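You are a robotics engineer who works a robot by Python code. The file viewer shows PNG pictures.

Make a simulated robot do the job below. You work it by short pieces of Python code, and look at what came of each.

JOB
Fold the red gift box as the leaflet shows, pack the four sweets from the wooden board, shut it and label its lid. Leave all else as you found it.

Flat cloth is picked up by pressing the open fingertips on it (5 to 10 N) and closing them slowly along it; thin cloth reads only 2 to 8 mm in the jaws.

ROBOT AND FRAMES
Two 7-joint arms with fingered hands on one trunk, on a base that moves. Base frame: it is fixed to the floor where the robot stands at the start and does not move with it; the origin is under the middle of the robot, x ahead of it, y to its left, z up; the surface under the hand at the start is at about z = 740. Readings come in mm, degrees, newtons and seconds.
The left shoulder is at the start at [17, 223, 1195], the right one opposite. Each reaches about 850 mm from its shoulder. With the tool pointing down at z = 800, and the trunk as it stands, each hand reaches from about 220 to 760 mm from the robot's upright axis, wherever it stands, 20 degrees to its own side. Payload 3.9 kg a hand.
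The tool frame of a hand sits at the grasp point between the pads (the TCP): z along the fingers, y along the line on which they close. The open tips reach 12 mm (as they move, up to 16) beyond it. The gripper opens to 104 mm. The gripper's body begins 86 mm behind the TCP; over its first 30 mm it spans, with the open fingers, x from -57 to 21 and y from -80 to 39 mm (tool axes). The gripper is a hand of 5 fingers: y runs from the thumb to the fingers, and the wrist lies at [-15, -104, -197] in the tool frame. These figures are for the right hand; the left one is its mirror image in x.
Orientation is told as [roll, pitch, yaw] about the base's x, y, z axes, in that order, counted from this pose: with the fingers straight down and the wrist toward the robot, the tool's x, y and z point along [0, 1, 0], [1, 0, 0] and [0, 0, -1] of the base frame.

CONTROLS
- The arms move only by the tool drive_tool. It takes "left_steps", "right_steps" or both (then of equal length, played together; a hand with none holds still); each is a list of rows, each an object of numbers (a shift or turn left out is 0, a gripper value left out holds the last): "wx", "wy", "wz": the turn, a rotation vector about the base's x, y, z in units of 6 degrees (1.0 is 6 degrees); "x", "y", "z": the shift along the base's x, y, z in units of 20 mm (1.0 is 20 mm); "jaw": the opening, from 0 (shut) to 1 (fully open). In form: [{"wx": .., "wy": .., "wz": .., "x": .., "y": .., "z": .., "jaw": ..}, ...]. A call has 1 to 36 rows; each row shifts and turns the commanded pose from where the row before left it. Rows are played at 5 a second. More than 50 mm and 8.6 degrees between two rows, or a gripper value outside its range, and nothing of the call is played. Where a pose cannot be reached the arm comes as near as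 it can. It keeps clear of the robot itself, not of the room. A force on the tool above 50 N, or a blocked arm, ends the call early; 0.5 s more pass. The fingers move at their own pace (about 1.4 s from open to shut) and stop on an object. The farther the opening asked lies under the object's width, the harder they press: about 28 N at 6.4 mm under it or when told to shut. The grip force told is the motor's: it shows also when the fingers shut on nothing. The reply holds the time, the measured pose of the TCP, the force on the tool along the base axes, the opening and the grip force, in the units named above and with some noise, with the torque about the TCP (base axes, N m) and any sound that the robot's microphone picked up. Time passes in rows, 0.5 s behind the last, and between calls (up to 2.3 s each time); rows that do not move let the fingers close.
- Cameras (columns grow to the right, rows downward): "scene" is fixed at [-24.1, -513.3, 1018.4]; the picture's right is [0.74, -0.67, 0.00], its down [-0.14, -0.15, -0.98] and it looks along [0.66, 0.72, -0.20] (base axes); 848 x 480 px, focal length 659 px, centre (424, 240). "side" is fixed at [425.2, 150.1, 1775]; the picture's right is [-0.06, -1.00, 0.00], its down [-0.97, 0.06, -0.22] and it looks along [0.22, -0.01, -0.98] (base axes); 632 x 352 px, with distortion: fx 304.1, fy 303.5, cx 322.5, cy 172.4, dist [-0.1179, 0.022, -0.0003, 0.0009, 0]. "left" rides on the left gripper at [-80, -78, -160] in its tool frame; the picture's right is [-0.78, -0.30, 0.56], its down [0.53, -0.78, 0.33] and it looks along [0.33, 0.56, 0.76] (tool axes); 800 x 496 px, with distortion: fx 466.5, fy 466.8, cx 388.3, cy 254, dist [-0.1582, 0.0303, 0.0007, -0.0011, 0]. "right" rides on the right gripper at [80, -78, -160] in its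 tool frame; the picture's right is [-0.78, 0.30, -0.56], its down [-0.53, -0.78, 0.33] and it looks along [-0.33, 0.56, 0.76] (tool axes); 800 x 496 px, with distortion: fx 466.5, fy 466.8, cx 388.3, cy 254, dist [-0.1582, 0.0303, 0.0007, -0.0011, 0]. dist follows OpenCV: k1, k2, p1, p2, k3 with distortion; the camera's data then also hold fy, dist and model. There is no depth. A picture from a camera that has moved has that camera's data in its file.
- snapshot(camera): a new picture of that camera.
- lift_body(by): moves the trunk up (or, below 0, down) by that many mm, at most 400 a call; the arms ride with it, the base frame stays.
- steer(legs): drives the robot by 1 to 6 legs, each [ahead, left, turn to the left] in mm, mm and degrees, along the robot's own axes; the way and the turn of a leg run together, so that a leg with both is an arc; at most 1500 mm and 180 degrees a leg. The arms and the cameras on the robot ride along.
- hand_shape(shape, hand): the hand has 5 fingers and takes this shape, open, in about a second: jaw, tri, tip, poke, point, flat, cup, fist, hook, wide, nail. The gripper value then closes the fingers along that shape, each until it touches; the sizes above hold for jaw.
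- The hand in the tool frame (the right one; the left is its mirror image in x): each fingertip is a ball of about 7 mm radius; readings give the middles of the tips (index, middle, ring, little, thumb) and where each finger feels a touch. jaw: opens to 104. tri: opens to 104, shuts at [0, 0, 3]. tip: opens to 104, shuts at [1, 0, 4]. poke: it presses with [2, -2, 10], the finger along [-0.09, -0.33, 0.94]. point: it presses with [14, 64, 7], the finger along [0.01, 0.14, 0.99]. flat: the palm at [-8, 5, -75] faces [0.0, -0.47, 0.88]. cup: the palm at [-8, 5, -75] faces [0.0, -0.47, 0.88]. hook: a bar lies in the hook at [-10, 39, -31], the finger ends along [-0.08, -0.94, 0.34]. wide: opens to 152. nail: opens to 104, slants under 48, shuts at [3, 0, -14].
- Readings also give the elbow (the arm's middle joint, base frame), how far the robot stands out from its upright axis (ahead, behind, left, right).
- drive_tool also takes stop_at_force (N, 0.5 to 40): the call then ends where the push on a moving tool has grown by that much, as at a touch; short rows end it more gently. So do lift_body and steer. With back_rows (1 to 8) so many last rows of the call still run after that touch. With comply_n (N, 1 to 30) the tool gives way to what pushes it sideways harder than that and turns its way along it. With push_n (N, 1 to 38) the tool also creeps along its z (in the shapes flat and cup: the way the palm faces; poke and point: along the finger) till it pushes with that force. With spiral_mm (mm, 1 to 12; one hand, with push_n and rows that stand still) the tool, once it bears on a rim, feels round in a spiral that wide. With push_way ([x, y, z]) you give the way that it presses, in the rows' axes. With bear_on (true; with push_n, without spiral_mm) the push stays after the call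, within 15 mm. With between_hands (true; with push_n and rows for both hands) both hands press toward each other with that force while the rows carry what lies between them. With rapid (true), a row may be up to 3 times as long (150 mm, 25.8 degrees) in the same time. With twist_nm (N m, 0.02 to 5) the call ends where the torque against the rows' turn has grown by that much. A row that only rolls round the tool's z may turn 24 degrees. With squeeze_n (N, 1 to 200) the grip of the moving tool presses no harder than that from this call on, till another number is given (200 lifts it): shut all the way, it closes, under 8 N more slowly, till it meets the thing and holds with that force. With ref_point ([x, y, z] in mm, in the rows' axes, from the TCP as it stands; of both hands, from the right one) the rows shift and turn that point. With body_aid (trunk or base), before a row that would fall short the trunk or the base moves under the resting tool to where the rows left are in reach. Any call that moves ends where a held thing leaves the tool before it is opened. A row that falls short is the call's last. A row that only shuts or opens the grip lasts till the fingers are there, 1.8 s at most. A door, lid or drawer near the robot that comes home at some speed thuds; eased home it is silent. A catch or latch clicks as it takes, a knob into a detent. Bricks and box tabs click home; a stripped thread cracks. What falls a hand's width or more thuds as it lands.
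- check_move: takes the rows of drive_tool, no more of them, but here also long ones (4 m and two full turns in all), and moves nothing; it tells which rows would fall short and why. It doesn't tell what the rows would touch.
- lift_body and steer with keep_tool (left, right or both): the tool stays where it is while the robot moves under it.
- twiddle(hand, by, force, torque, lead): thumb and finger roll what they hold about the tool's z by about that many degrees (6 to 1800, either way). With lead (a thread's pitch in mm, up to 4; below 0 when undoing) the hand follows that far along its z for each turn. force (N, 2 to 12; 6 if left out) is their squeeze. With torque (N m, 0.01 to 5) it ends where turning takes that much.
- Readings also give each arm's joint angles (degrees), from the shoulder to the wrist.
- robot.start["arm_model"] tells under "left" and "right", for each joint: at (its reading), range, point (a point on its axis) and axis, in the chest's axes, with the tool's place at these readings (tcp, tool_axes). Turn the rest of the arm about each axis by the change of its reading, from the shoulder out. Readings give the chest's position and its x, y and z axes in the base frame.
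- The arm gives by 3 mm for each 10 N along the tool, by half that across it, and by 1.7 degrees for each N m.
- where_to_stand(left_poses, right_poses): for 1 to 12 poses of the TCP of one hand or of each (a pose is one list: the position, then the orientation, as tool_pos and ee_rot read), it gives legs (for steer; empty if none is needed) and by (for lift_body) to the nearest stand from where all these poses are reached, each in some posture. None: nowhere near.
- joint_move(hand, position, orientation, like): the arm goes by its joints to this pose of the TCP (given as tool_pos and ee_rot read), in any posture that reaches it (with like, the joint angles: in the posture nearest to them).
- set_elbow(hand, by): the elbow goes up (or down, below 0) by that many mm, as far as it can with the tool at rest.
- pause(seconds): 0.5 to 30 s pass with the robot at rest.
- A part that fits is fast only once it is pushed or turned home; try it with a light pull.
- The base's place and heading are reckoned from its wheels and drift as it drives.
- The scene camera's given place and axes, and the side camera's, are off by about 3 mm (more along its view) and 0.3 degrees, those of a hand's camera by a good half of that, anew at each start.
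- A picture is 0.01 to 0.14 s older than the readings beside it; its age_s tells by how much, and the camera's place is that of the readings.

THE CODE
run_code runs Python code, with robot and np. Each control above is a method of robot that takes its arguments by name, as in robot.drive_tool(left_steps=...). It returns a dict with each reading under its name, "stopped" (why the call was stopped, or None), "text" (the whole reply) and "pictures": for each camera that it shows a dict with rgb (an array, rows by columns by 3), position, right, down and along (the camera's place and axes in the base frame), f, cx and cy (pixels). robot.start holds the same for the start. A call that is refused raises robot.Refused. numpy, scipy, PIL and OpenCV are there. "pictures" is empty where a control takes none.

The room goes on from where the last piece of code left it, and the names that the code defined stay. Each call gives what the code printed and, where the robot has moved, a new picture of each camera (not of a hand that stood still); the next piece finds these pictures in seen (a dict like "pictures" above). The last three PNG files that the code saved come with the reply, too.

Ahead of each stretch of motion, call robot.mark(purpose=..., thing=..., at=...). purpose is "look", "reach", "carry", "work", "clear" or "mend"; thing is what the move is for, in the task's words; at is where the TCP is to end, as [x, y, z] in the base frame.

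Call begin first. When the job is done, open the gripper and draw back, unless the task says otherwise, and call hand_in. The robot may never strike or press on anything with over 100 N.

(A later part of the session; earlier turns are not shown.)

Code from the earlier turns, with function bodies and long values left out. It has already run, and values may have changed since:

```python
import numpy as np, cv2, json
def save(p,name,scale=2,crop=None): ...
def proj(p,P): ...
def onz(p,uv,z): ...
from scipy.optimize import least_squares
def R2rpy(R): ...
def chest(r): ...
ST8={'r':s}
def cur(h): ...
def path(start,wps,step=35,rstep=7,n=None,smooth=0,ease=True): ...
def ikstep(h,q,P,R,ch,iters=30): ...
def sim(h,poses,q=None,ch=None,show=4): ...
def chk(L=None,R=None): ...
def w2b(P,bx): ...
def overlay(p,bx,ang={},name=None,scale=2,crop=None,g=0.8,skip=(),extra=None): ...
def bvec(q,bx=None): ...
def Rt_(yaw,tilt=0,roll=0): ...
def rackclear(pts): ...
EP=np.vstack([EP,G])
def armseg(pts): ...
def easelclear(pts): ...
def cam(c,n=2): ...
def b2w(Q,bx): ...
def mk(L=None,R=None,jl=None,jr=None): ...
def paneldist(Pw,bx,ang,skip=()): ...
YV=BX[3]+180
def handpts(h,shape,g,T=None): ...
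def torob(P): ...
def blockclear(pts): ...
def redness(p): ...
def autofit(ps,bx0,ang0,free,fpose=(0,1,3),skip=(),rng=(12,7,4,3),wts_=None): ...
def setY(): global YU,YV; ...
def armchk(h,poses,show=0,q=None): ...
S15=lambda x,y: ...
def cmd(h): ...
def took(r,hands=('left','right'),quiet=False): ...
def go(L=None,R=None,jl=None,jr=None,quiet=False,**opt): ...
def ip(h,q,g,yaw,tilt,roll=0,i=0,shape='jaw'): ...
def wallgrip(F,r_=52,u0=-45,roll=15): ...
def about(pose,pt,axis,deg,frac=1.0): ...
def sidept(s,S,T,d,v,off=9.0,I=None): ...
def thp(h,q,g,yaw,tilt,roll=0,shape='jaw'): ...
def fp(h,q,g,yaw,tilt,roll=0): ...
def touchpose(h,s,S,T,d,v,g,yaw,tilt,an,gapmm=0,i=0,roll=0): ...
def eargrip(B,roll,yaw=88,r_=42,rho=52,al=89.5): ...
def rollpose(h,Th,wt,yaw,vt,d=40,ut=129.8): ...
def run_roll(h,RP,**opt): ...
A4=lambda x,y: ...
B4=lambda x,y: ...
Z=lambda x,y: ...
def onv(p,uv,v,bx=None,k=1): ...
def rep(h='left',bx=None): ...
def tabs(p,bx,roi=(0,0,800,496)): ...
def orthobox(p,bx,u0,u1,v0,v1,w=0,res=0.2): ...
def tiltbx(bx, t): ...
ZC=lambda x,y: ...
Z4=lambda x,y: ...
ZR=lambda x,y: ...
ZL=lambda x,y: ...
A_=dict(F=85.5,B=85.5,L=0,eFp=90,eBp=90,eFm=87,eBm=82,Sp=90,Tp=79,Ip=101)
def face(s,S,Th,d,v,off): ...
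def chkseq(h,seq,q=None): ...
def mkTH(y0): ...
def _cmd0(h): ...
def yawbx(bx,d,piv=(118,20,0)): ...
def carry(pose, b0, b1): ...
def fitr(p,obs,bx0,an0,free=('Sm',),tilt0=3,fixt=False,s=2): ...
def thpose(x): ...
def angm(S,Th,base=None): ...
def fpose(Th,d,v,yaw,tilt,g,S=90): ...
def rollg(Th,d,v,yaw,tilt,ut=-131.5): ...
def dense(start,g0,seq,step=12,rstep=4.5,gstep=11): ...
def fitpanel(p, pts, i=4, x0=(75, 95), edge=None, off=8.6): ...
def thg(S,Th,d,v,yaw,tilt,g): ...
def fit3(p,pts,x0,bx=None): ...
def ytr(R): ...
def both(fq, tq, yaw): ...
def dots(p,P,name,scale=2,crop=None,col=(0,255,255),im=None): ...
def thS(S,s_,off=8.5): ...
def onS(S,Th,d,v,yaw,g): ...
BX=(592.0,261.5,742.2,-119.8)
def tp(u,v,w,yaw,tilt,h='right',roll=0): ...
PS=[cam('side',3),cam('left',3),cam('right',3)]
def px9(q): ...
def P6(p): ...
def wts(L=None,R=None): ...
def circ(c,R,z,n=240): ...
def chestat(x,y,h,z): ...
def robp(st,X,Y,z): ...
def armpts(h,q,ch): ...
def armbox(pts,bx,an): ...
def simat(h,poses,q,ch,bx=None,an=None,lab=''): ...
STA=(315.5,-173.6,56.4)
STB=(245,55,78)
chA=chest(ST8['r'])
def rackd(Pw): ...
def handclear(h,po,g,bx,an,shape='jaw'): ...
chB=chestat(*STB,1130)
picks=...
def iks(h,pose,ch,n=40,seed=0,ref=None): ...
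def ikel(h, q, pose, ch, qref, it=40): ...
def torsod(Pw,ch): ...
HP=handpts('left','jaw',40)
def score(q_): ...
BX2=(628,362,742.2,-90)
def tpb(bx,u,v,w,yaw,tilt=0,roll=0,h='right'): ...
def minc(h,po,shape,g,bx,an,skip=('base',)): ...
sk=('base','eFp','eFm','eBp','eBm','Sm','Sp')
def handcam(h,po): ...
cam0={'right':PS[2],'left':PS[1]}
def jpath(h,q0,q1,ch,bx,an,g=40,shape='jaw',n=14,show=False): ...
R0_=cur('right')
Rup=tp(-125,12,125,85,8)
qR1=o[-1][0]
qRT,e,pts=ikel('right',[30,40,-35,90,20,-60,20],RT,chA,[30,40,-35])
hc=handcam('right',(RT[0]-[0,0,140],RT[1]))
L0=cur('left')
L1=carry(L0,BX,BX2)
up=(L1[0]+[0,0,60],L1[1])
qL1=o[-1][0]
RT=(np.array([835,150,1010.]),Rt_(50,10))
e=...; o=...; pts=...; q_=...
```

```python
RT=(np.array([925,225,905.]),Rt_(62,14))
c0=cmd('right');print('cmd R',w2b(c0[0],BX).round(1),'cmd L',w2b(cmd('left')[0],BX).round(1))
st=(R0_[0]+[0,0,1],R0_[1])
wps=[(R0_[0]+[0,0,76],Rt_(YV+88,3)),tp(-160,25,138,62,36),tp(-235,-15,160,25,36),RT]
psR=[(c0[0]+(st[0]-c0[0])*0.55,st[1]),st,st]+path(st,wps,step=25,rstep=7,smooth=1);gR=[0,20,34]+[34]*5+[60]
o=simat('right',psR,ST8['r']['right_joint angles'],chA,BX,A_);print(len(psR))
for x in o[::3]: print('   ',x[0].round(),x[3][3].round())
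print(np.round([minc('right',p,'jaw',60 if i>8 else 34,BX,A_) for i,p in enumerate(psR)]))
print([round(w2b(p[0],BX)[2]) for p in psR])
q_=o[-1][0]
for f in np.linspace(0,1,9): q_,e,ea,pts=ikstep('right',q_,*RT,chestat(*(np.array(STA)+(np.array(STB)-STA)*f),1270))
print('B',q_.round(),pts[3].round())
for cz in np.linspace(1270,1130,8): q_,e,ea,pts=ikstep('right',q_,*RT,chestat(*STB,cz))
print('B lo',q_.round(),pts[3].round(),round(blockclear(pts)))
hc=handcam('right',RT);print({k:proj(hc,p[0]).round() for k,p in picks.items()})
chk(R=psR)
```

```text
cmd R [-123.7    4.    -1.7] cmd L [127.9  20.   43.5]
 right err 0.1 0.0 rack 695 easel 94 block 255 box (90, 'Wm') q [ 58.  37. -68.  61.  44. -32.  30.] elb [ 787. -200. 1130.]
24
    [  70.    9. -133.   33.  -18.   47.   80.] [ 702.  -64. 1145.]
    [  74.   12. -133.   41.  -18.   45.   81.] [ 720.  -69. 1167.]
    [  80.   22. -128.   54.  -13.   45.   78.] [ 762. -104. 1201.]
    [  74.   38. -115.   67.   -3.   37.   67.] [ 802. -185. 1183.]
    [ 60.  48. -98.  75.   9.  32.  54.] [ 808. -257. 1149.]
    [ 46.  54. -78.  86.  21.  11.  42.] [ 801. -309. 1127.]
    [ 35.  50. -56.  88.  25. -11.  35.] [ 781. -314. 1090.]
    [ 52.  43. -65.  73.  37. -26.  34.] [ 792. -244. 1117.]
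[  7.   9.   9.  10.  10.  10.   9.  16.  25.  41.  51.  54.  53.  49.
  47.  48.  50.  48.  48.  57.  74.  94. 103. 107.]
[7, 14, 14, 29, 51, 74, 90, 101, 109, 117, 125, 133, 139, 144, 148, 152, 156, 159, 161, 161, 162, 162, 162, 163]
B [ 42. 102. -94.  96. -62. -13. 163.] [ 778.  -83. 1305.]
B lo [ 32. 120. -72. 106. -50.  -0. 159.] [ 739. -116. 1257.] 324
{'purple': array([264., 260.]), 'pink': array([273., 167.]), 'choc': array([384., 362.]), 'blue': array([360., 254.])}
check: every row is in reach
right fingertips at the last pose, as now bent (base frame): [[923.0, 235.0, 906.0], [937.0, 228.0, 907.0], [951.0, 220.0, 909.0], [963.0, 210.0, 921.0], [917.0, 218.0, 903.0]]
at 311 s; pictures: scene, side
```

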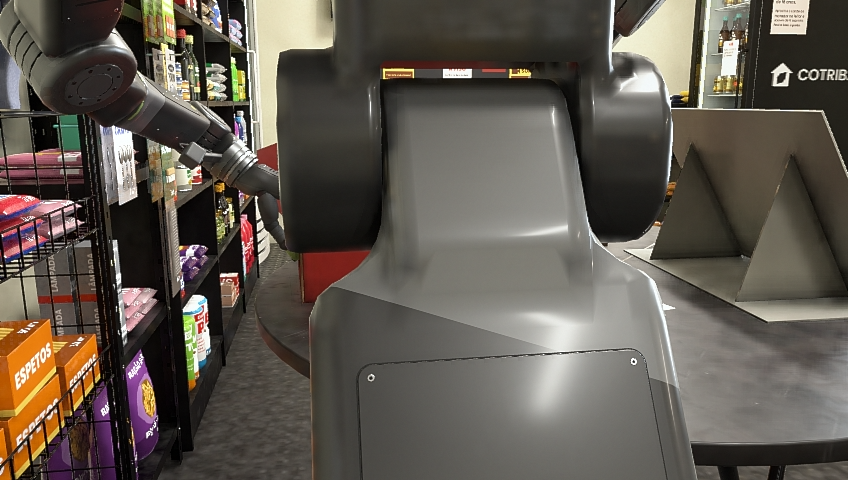

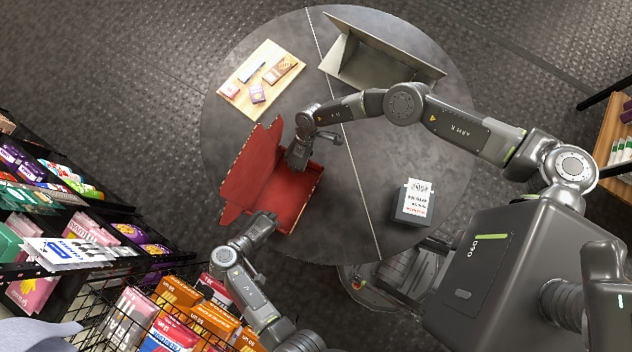

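```python
wps=[(R0_[0]+[0,0,92],Rt_(YV+88,3)),tp(-160,25,146,62,34),tp(-235,-15,165,25,34),RT]
psR=[(c0[0]+(st[0]-c0[0])*0.55,st[1]),st,st]+path(st,wps,step=26,rstep=7.2,smooth=1);gR=[0,20,40]+[40]*6+[60]
robot.mark(purpose='clear',thing="red gift box: right wall let go, hand on toward the sweets",at=[float(x) for x in RT[0]])
r=go(R=psR,jr=[g/104 for g in gR])
rep('right')
PS=[cam('side',3),cam('left',3),cam('right',3)]
save(PS[1],'l.png',2,(150,0,650,400)); save(PS[2],'r.png',2)
```

```text
t 316.9 stopped None
  right [919.0, 222.1, 905.7] [0.6, -13.3, 62.1] F [0.0, 0.0, 0.2] gap 58.4 gf 0.0 q [70.0, 40.0, -91.0, 64.0, 47.0, -26.0, 45.0]
  > left_still pressing with: 27
  > left_touch: [[-10.7, 9.9, 5.8], [10.7, 6.3, 3.1], [25.9, 3.7, -0.9], -, [-4.2, -1.1, 2.1]]
  > right joints allow a turn about the tool's z of: [100.0, -10.0]
  > stops so far: 2, the hardest at 54 N
left F [ 2.53  0.41 28.5 ] M [ 0.14  0.06 -0.02] tcp [123.8  19.4  58.4]
right F [0.  0.  0.2] M [ 0.   -0.02  0.01] tcp [-303.3 -128.3  163.5]
 y [ 37.5  36.4  37.6  39.8 -38. ] tips [[-296.2, -165.6, 167.8], [-313.4, -165.1, 167.6], [-328.9, -165.8, 172.1], [-344.6, -165.7, 184.2], [-305.1, -92.1, 151.7]]
 touch None
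at 317 s; pictures: scene, right, side, l.png, r.png
```

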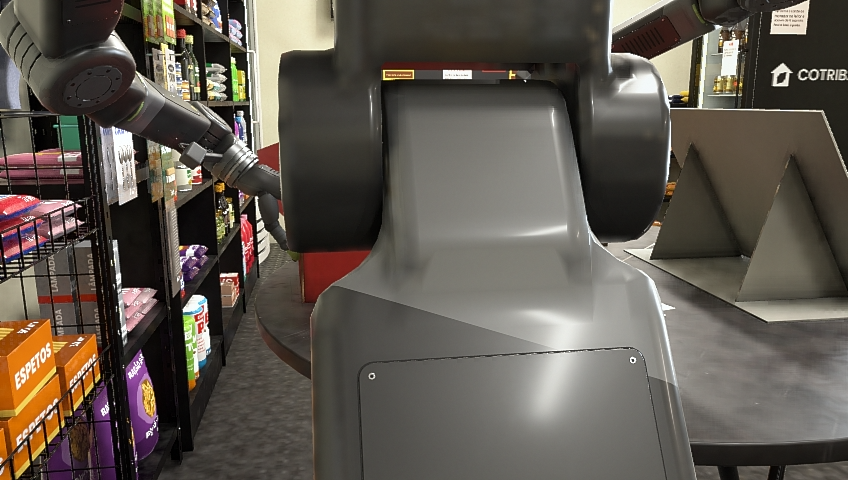

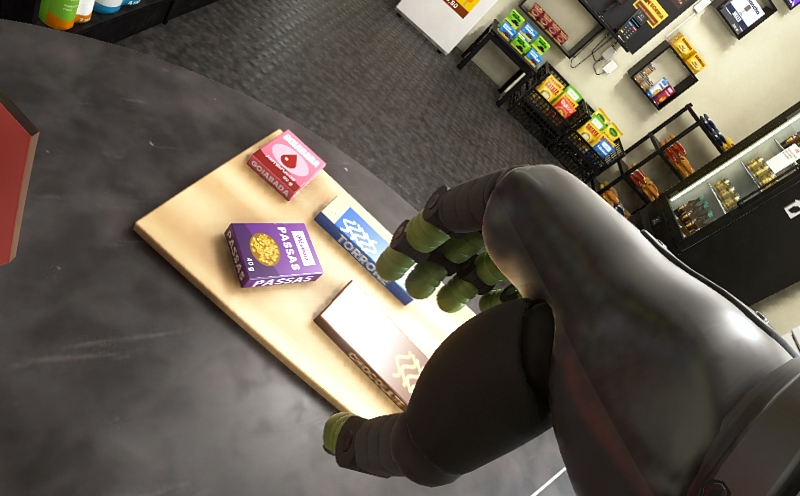

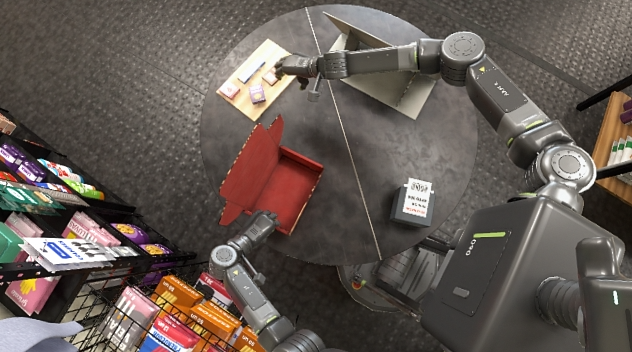

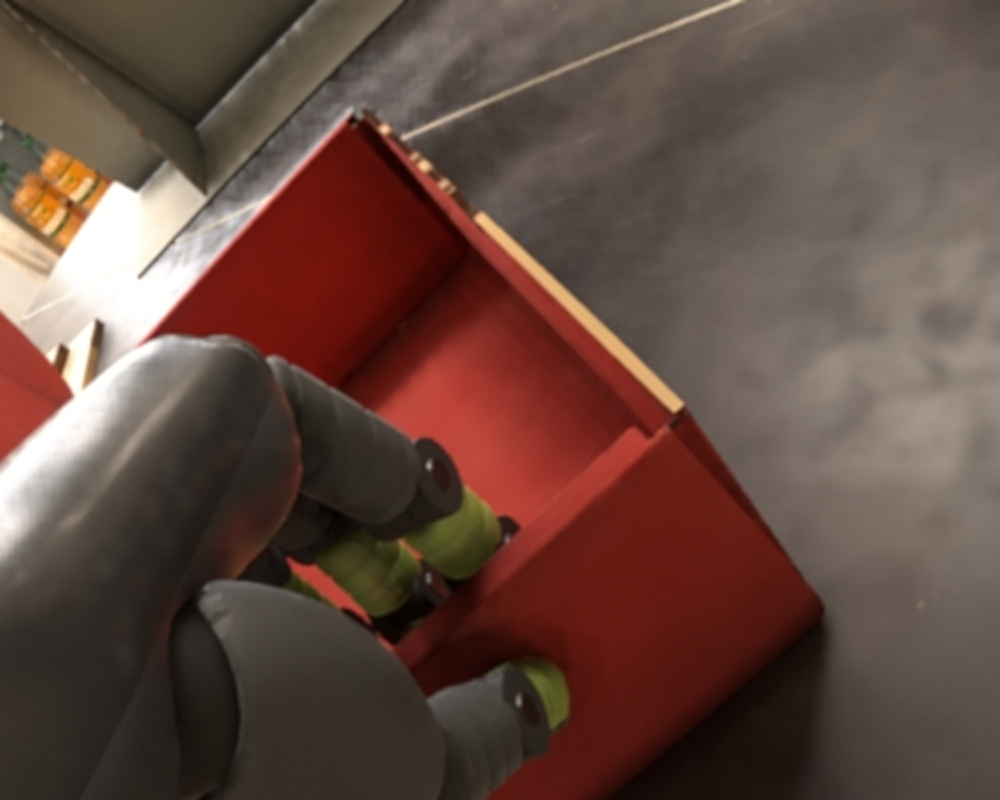

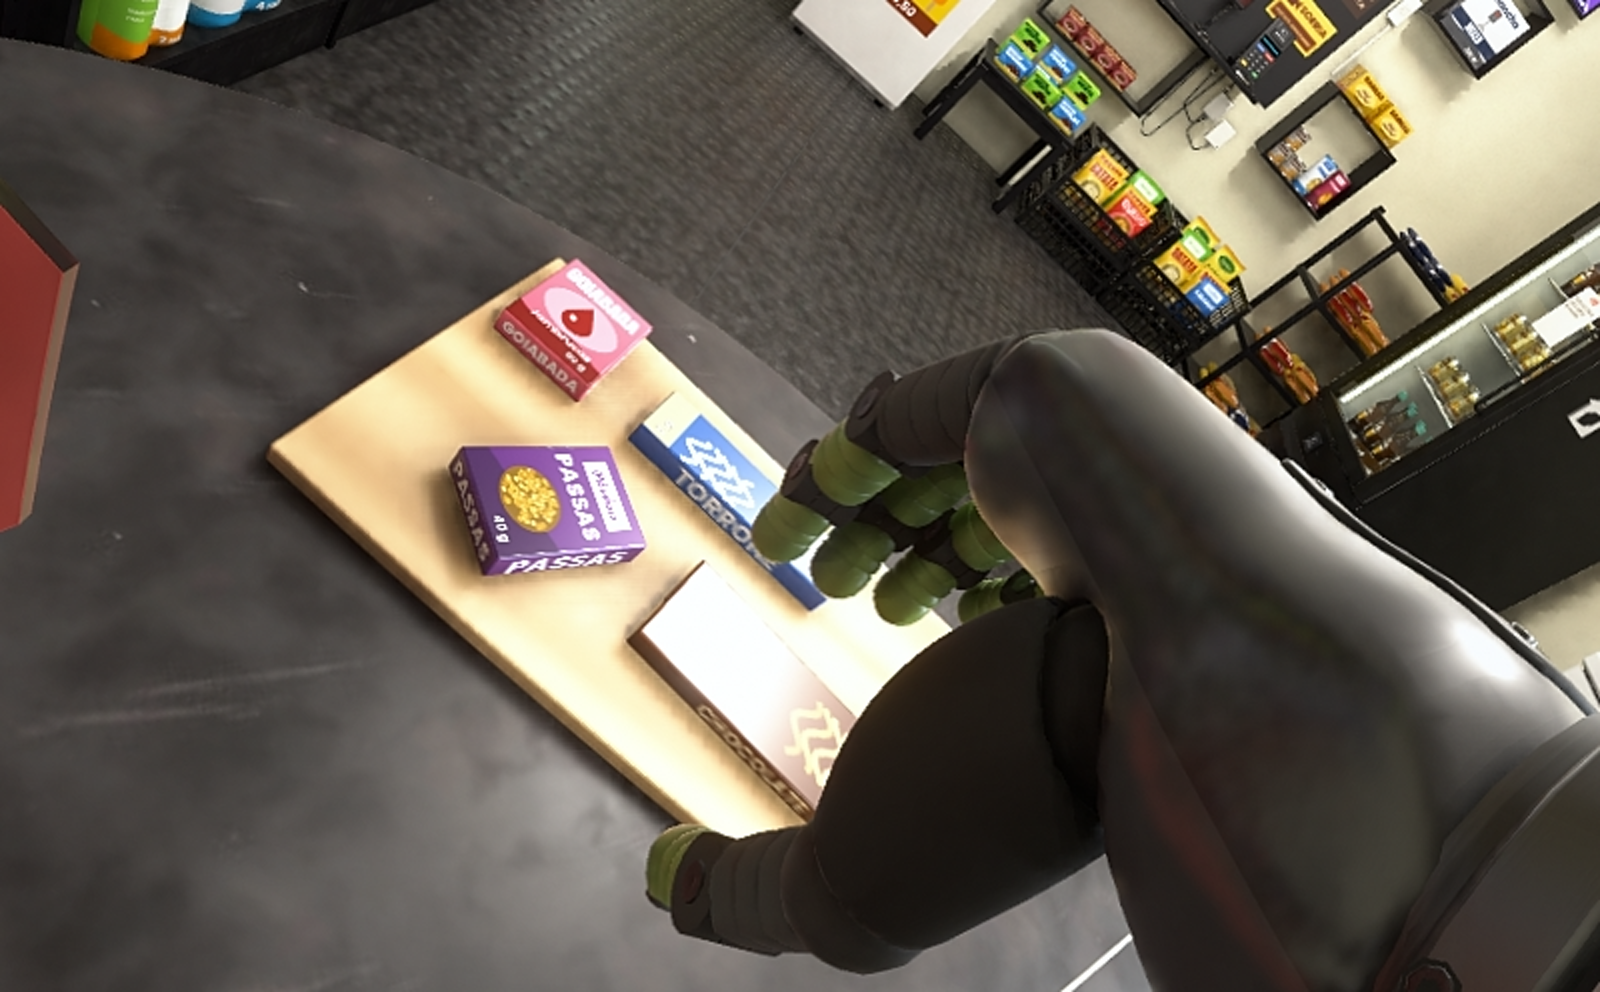

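```python
pA=PS[2]
def p2(q,s=2): return (np.array(q,float)+.5)/s-.5
def height(p,bot,top,zb,s=2):
    B=onz(p,p2([bot],s),zb);h=least_squares(lambda h:proj(p,B+[0,0,h[0]])-p2(top,s),[10.]).x[0];return B.round(1),round(h,1)
print('board',height(pA,(270,462),(273,443),740))
zb=748.5
for k,b,t in (('pink',(579,402),(592,378)),('pink',(493,332),(503,309)),('purple',(483,575),(494,559)),('purple',(447,468),(463,446)),('purple',(630,561),(645,541)),('blue',(627,440),(642,422)),('choc',(627,643),(637,628))): print(k,height(pA,b,t,zb))
save(pA,'r.png',5,(215,115,465,345))
```

```text
board (array([859.2, 370.1, 740. ]), np.float64(11.2))
pink (array([989.6, 426. , 748.5]), np.float64(16.1))
pink (array([949.2, 455.2, 748.5]), np.float64(14.6))
purple (array([936.1, 329.4, 748.5]), np.float64(11.8))
purple (array([924.3, 375.5, 748.5]), np.float64(16.0))
purple (array([1003.3,  344.6,  748.5]), np.float64(14.8))
blue (array([1012.7,  410. ,  748.5]), np.float64(14.3))
choc (array([995.2, 306. , 748.5]), np.float64(10.5))
at 317 s; pictures: r.png
```

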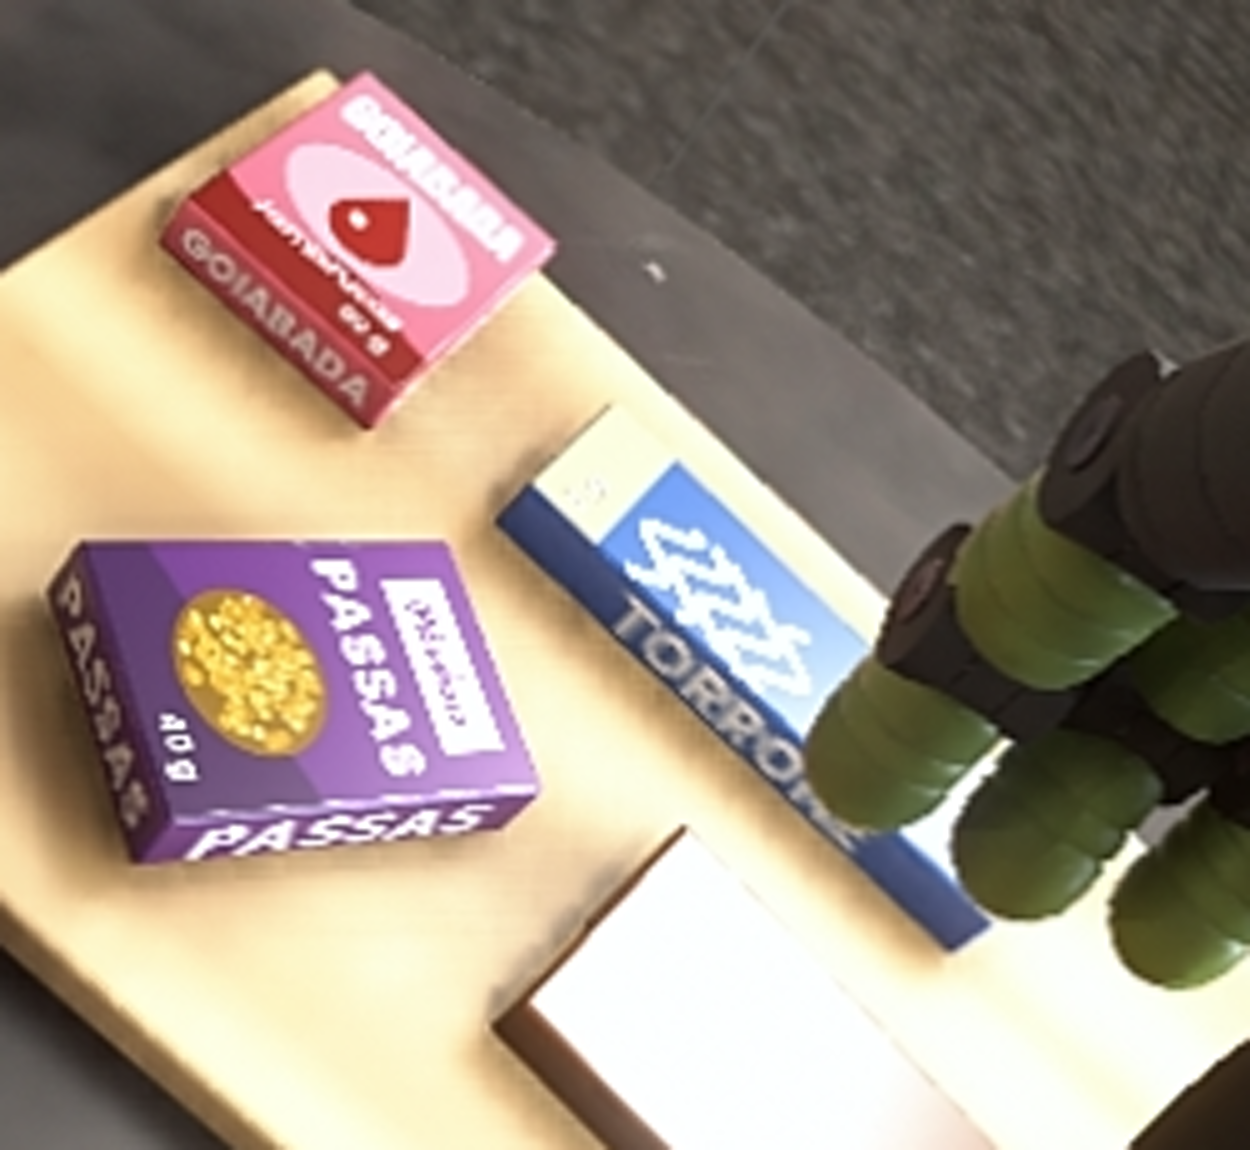

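```python
def cub(x,zb):
    # x: cx,cy,yaw(of grip direction y),Lx,Ly,H ; corners: A(+x,-y) B(+x,+y) C(-x,+y) D(-x,-y); primes at the bottom
    R_=Rt_(x[2],0);ex,ey=R_[:,0],R_[:,1];o={}
    for n,(a,b) in dict(A=(1,-1),B=(1,1),C=(-1,1),D=(-1,-1)).items():
        P=np.array([x[0],x[1],zb])+ex*a*x[3]/2+ey*b*x[4]/2;o[n+'_']=P;o[n]=P+[0,0,x[5]]
    return o
def fitcub(views,x0,zb,wt=(0,0,0,0,0,0)):
    def f(x):
        c=cub(x,zb);return np.r_[np.concatenate([proj(p,c[n])-uv for p,obs in views for n,uv in obs.items()]),(x-np.array(x0))*(np.array(wt)+1e-3)]
    o=least_squares(f,np.array(x0,float));print(o.x.round(1),'rms',np.sqrt((o.fun**2).mean()).round(2));return o.x
z5=lambda d:{k:p2(v,5)+[215,115] for k,v in d.items()}
ZB=750.
SW={}
OB={'pink':z5(dict(A=(190,200),B=(365,72),C=(556,245),D=(392,388),A_=(160,243),D_=(369,429))),
'purple':z5(dict(A=(82,541),B=(82,541))),}
SW['pink']=fitcub([(pA,OB['pink'])],[978,458,50,49,55,15],ZB)
OB['purple']=z5(dict(B=(82,541),C=(447,541),D=(539,786),A=(160,822),B_=(45,590),A_=(135,863),D_=(503,828)))
SW['purple']=fitcub([(pA,OB['purple'])],[958,354,103,68,48,15],ZB)
OB['blue']=z5(dict(A=(527,483),B=(608,406),D=(992,926),A_=(494,523),D_=(955,953)))
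SW['blue']=fitcub([(pA,OB['blue'])],[1059,377,47,116,32,14],ZB)
OB['choc']=z5(dict(A=(529,1001),B=(686,826),A_=(492,1026)))
SW['choc']=fitcub([(pA,OB['choc'])],[1057,271,43,134,52,10],ZB,(0,0,0,1,0,0))
print(onz(pA,p2([(637,628),(815,812),(857,718),(704,561)]),760.5).round())
im=None
for k,x in SW.items():
    c=cub(x,ZB);E=np.vstack([c[a]+np.linspace(0,1,25)[:,None]*(c[b]-c[a]) for a,b in ('AB','BC','CD','DA',('A_','D_'),('A_','B_'))]);im=dots(pA,E,'r.png',4,(200,100,480,420),im=im)
```

```text
[989.2 465.9  49.8  50.1  65.2  11.9] rms 0.37
[963.3 360.  102.9  69.2  48.5  13.2] rms 0.45
[1067.5  382.    47.7  119.6   33.5   12. ] rms 0.16
[1059.5  275.4   43.1  134.    53.1   10.8] rms 0.18
[[ 993.  307.  760.]
 [1062.  230.  760.]
 [1101.  271.  760.]
 [1033.  342.  760.]]
at 317 s; pictures: r.png
```

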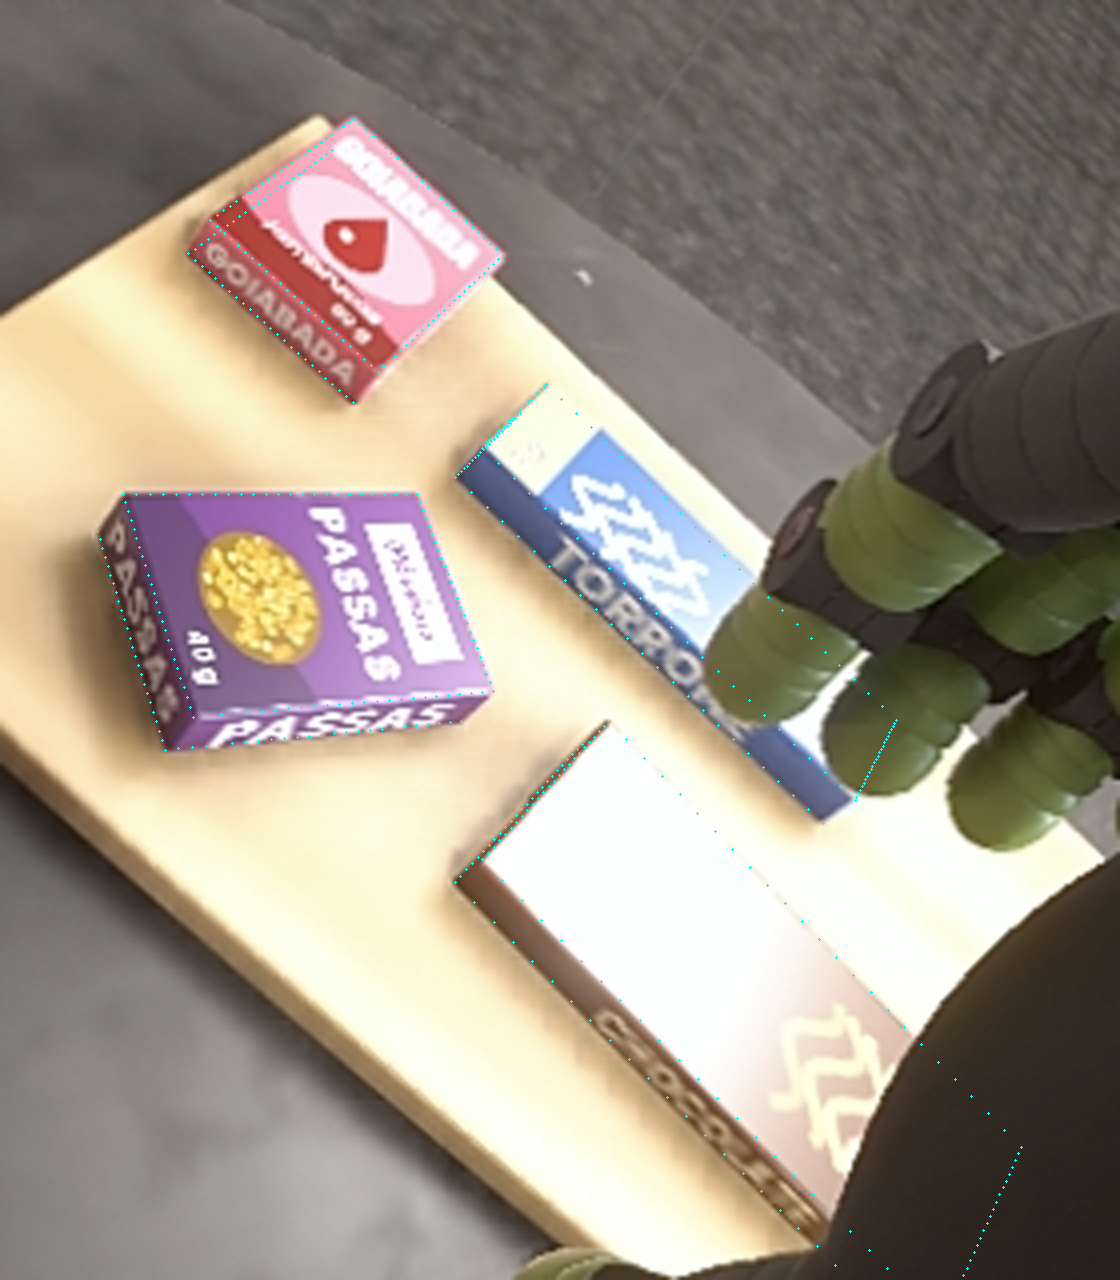

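```python
L0=cur('left');c0=cmd('left');st=(L0[0]+[0,0,-1],L0[1]);L1=carry(st,BX,BX2)
# slide along the arc of the box's centre
def bxi(b0,b1,t): return tuple(np.array(b0)+(np.array(b1)-np.array(b0))*t)
n=11;ts=(1-np.cos(np.pi*np.arange(1,n+1)/n))/2
psL=[(c0[0]+(st[0]-c0[0])*0.55,st[1]),st]+[carry(st,BX,bxi(BX,BX2,t)) for t in ts]
gL=[0]*len(psL)
psL+=[L1,L1]+path(L1,[(L1[0]+[0,0,75]+bvec([8,15,0],BX2),L1[1])],step=25);gL+=[0,36]
o=armchk('left',psL);chk(L=psL)
robot.mark(purpose='carry',thing="red gift box, beside the wooden board",at=[float(x) for x in L1[0]])
r=go(L=psL[:14],jl=0)
rep('left',BX2)
PS=[cam('side',3),cam('left',3),cam('right',3)]
b_,a_=autofit(PS,BX2,A_,['B'],fpose=(0,1,3))
overlay(PS[1],b_,a_,'l.png',1.5)
```

```text
left err 0.1 rack 135 easel 757 block 474 qend [ 44.  36. -53.  76. -89.  51. 126.] elbow [ 208.  397. 1078.]
check: every row is in reach
left fingertips at the last pose, as now bent (base frame): [[505.0, 311.0, 873.0], [506.0, 332.0, 874.0], [507.0, 348.0, 877.0], [508.0, 363.0, 890.0], [488.0, 320.0, 874.0]]
t 319.8 stopped None
  left [500.6, 338.9, 801.4] [0.1, -10.5, -12.6] F [0.7, -0.8, 3.3] gap 3.4 gf 27.9 q [42.0, 28.0, -53.0, 61.0, -86.0, 50.0, 113.0]
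  > left_touch: [[-11.3, 8.9, 4.0], [10.2, 5.6, 3.4], [26.7, 3.2, -0.8], [41.8, 3.0, -13.9], [-4.2, -1.8, 2.4]]
  > left joints allow a turn about the tool's z of: [40.0, -30.0]
  > stops so far: 2, the hardest at 54 N
left F [-0.7  0.8  3.3] M [-0.02 -0.01 -0.05] tcp [127.4  23.1  59.2]
right F [-0.5 -0.1 -0.8] M [-0.01  0.03  0.02] tcp [-293.   139.7  163.3]
 y [13.8 10.1  7.8  8.5 -5.8] tips [[115.6, 36.5, 56.8], [114.6, 15.0, 56.7], [113.9, -2.3, 60.6], [112.1, -17.9, 73.5], [133.7, 27.2, 55.7]]
 touch [[-11.3, 8.9, 4.0], [10.2, 5.6, 3.4], [26.7, 3.2, -0.8], [41.8, 3.0, -13.9], [-4.2, -1.8, 2.4]]
pose [620.4 354.  742.2 -93.5   0.    0. ] {'B': 86.6} sd [0.2 0.2 0.1 0.1] n [282, 161, 5] med 0.7
at 320 s; pictures: scene, left, side, l.png
```

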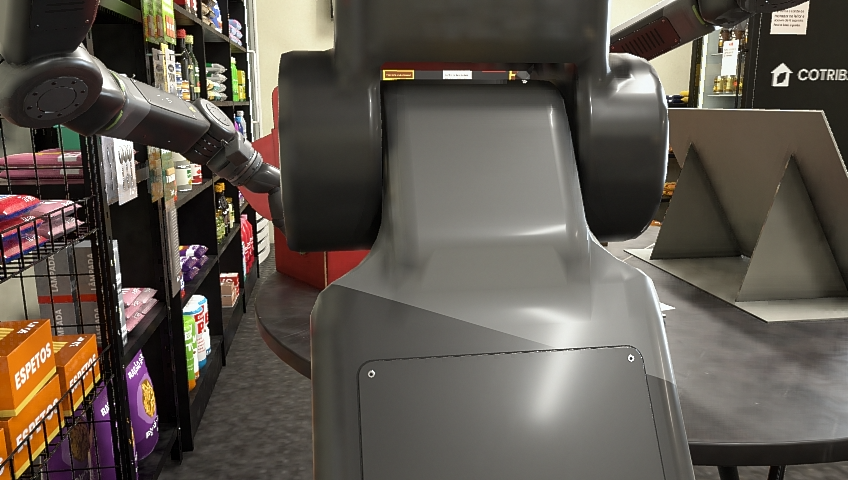

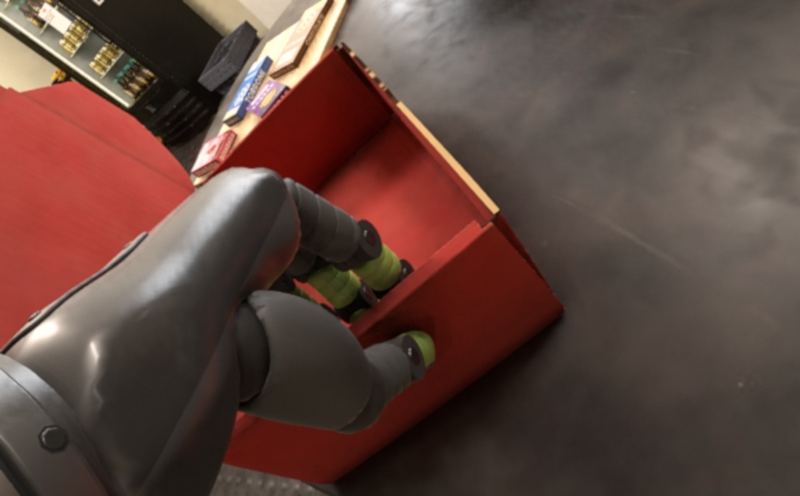

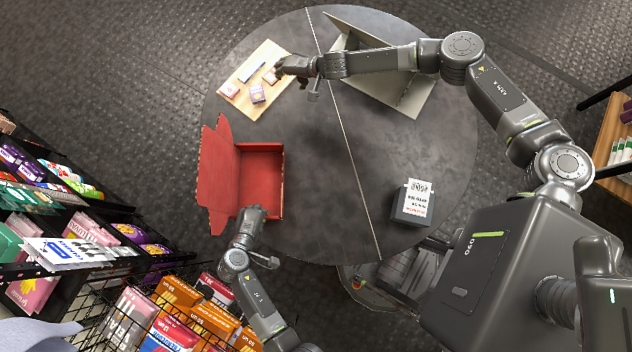

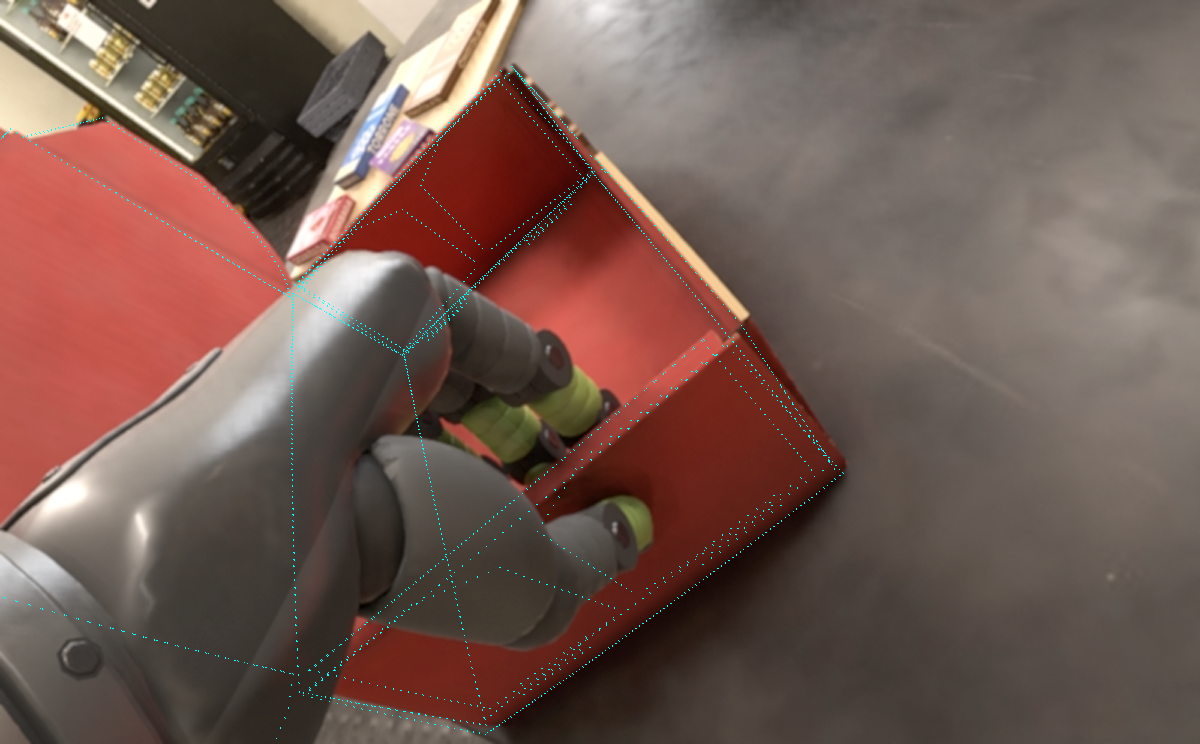

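```python
BX=BX2=(b_[0],b_[1],742.2,b_[3]);setY();U=bvec([1,0,0]);V=bvec([0,1,0]);A_['B']=86.5
L0=cur('left');L0=(L0[0]+[0,0,0.5],L0[1])
Lup=(L0[0]+[0,0,78]+bvec([4,22,0]),L0[1])
psL=[L0,L0]+path(L0,[(L0[0]+[0,0,45],L0[1]),Lup],step=25,smooth=1)
robot.mark(purpose='clear',thing="red gift box: left wall let go",at=[float(x) for x in Lup[0]])
r=go(L=psL,jl=38/152)
qP=np.array([-12,10,-28,126,-28,8,88.]);chA=chest(ST8['r'])
jpath('left',ST8['r']['left_joint angles'],qP,chA,BX,A_,40,show=True)
STB=(246,60,80);chB=chestat(*STB,1130);print(score(qP).round())
```

```text
t 321.7 stopped None
  left [492.3, 313.2, 882.1] [-0.1, -9.4, -12.6] F [-0.1, 0.3, 0.3] gap 36.9 gf 0.1 q [45.0, 37.0, -55.0, 81.0, -92.0, 52.0, 133.0]
  > left joints allow a turn about the tool's z of: [360.0, -20.0]
  > stops so far: 2, the hardest at 54 N
[494. 311. 883.] [132. 748. 171. 212.  54. 583. 136.]
[522. 262. 890.] [132. 719. 177. 233.  52. 531. 140.]
[545. 216. 904.] [137. 694. 191. 253.  79. 486. 150.]
[563. 176. 924.] [147. 671. 210. 272. 118. 449. 166.]
[576. 142. 947.] [162. 652. 227. 289. 158. 421. 187.]
[584. 114. 973.] [179. 636. 229. 304. 180. 403. 211.]
[ 589.   94. 1001.] [199. 623. 236. 316. 188. 397. 237.]
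[ 589.   81. 1027.] [220. 614. 247. 326. 199. 400. 263.]
[ 586.   75. 1053.] [242. 608. 260. 333. 212. 401. 272.]
[ 579.   74. 1075.] [265. 605. 275. 338. 227. 408. 275.]
[ 570.   78. 1095.] [288. 606. 291. 341. 243. 419. 278.]
[ 559.   85. 1110.] [310. 608. 308. 342. 260. 434. 283.]
[ 545.   94. 1121.] [329. 614. 325. 341. 277. 452. 288.]
[ 529.  105. 1128.] [346. 619. 343. 339. 279. 470. 294.]
left armrack,armeasel,armbox,handrack,handbox,handeasel,height [132. 605. 171. 212.  52. 397. 136.]
[ 56.  80.  55.  75. 128. 123.  82.  31.]
at 322 s; pictures: scene, left, side
```

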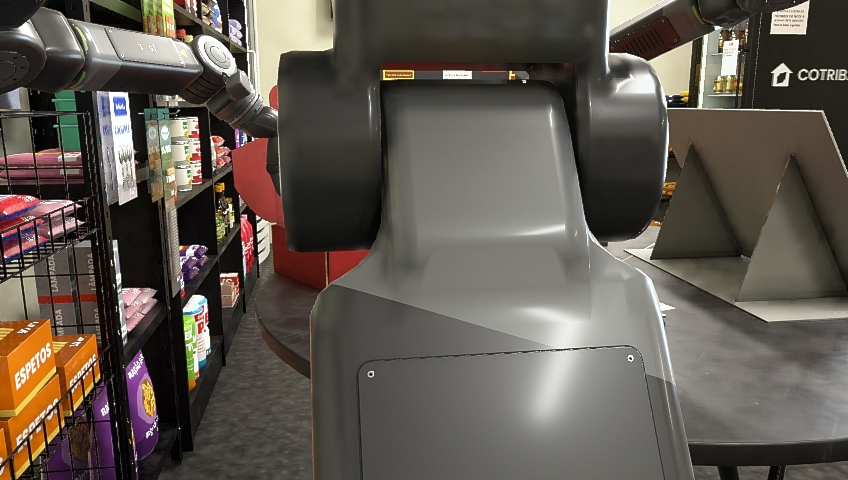

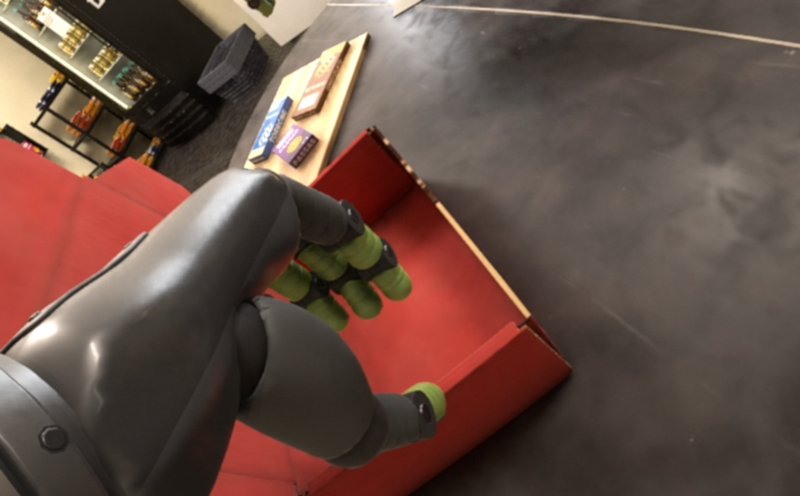

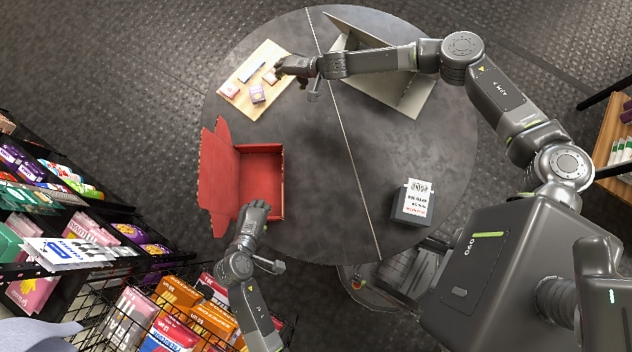

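```python
pts,po=armpts('left',qP,chA)
ptsB,poB=armpts('left',qP,chB);PwL=poB[0]+HP[0]@poB[1].T
for w in (12,110):
    p=tpb(BX,68,3,w,0);Pw=p[0]+handpts('right','tri',70)[0]@p[1].T;print('hand-hand',np.linalg.norm(PwL[:,None]-Pw[None],axis=2).min().round(),poB[0].round())
robot.mark(purpose='clear',thing="left arm tucked in for the drive",at=[float(x) for x in po[0]])
try:
    r=robot.joint_move(hand='left',position=[float(x) for x in po[0]],orientation=[float(x) for x in R2rpy(po[1])],like=[float(x) for x in qP]);took(r,('left',))
    print(r['left_elbow'],r['stands out']);print(score(np.array(r['left_joint angles'])).round())
except robot.Refused as e: print('refused',e)
```

```text
hand-hand 172.0 [330. 401. 992.]
hand-hand 169.0 [330. 401. 992.]
t 324.7 stopped None
  left [529.7, 105.0, 1127.6] [-94.1, -43.0, 84.7] F [0.7, -0.3, 0.7] gap 36.9 gf 0.1 q [41.0, 41.0, -90.0, 126.0, -84.0, -59.0, 168.0]
  > stops so far: 2, the hardest at 54 N
[62.9, 210.2, 1068.6] [728.0, 309.0, 484.0, 485.0]
[ -8.  82. -47.  77. 126. 121.  81.  97.]
at 325 s; pictures: scene, left, side
```

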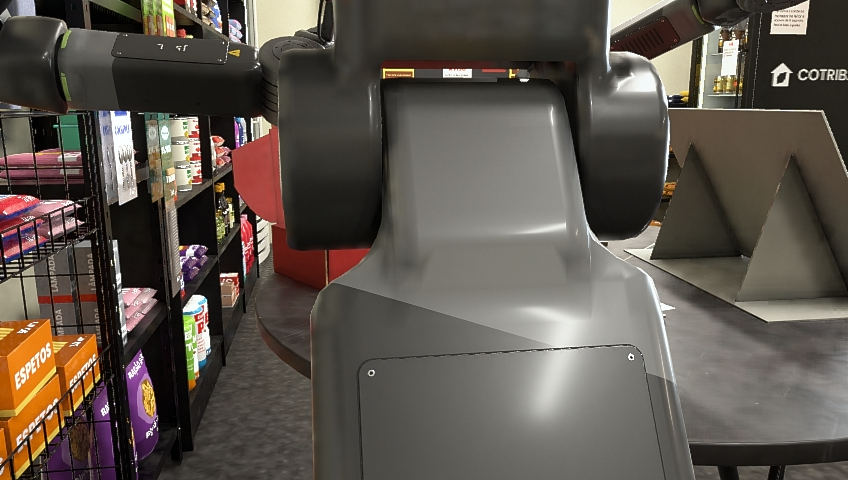

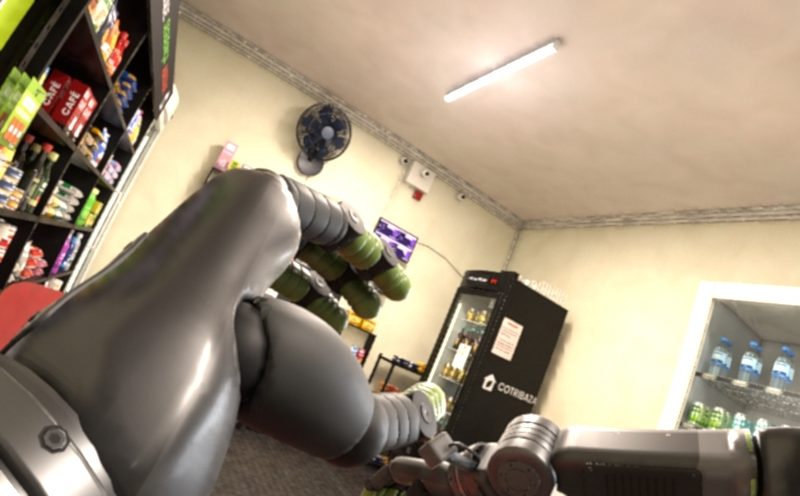

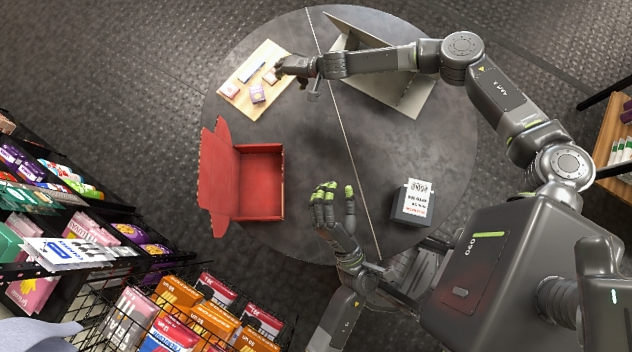

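```python
robot.mark(purpose='clear',thing="left elbow tucked in for the drive",at=[float(x) for x in cur('left')[0]])
r=robot.set_elbow(hand='left',by=-130);took(r,('left',))
print(r['left_elbow'],r['stands out']);print(score(np.array(r['left_joint angles'])).round())
```

```text
t 326.2 stopped None
  left [529.6, 103.1, 1127.7] [-94.5, -43.3, 84.7] F [0.5, -0.3, -0.6] gap 36.9 gf 0.1 q [3.0, 28.0, -48.0, 126.0, -103.0, -23.0, 172.0]
  > left hand out of reach, approached as far as the arm can: row 1
  > stops so far: 2, the hardest at 54 N
[30.6, 61.0, 972.7] [728.0, 310.0, 440.0, 485.0]
[ 15.  82.  14.  77. 125. 120.  81.  68.]
at 326 s; pictures: scene, side
```

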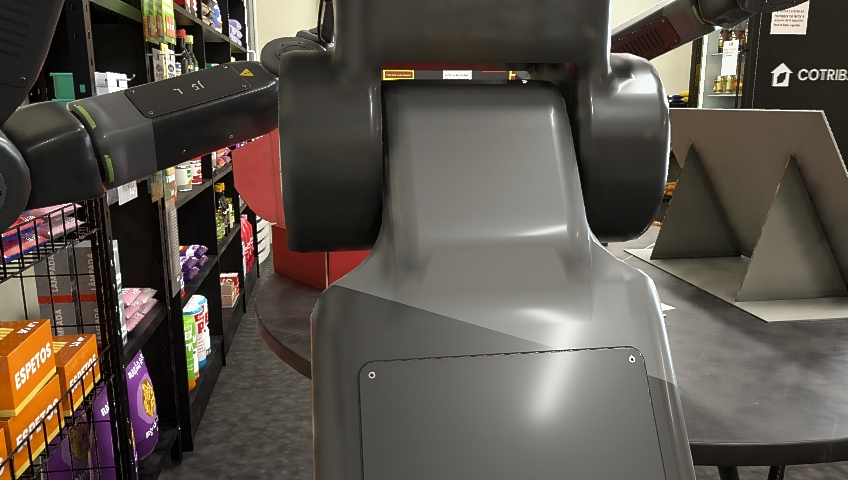

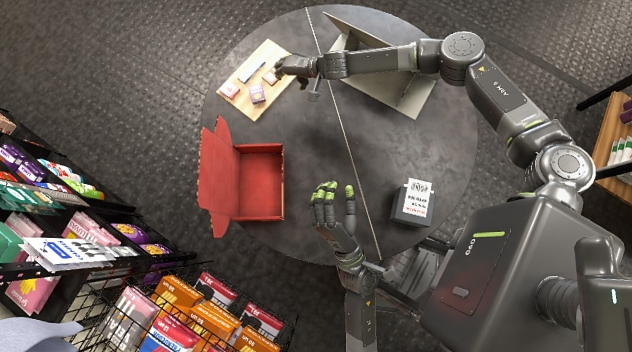

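```python
qn=np.array(ST8['r']['left_joint angles']);chA=chest(ST8['r']);L0=cur('left')
qR=[ikel('right',[20,60,-50,120,0,-60,20],tpb(BX,u,3,w,0),chB,[20,60,-50]) for u,w in ((68,12),(68,110))]
RPts=np.vstack([armseg(x[2]) for x in qR]+[tpb(BX,68,3,w,0)[0]+handpts('right','jaw',60)[0][::3]@tpb(BX,68,3,w,0)[1].T for w in (12,110)])
for qd in ([-20,22,-32,120,-80,-20,130],[-25,22,-30,112,-80,-20,130],[-15,24,-42,120,-85,-25,135],[-20,22,-38,110,-85,-25,135],[-12,24,-45,132,-85,-25,135]):
    pts,po=armpts('left',qd,chA);ps=path(L0,[po],step=22,rstep=6);o=sim('left',ps,show=0);q_=o[-1][0]
    print(qd,'->',q_.round(),len(ps),'score',score(q_).round(),'tcp',torob(po[0]).round(),'B',armpts('left',q_,chB)[1][0].round(),'|',robot.check_move(**mk(L=ps))['text'][:60].replace('\n',' '))
```

```text
[-20, 22, -32, 120, -80, -20, 130] -> [ -29.    3.  -16.  120. -127.    3.  166.] 10 score [ 57.  37.  57.  37. 188. 204.  33.  17.] tcp [360.  48. 944.] B [260. 423. 808.] | every row is in reach left fingertips at the last pose, as n
[-25, 22, -30, 112, -80, -20, 130] -> [ -33.    3.  -13.  112. -125.    2.  162.] 15 score [ 55.  25.  55.  25. 259. 232.  13.  29.] tcp [332.  76. 846.] B [227. 400. 710.] | every row is in reach left fingertips at the last pose, as n
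[-15, 24, -42, 120, -85, -25, 135] -> [ -28.    5.  -24.  120. -129.   -1.  166.] 9 score [ 87.  80.  87.  80. 146. 161.  25.   0.] tcp [344.   4. 961.] B [300. 400. 825.] | every row is in reach left fingertips at the last pose, as n
[-20, 22, -38, 110, -85, -25, 135] -> [ -30.    3.  -19.  110. -127.   -2.  162.] 14 score [ 81.  58.  81.  58. 222. 206.  11.   4.] tcp [334.  37. 855.] B [266. 396. 718.] | every row is in reach left fingertips at the last pose, as n
[-12, 24, -45, 132, -85, -25, 135] -> [ -26.    5.  -28.  132. -127.    0.  168.] 4 score [102. 114.  99. 102. 137. 105.  19.   0.] tcp [ 324.  -16. 1081.] B [316. 377. 944.] | every row is in reach left fingertips at the last pose, as n
at 326 s; pictures: scene, side
```

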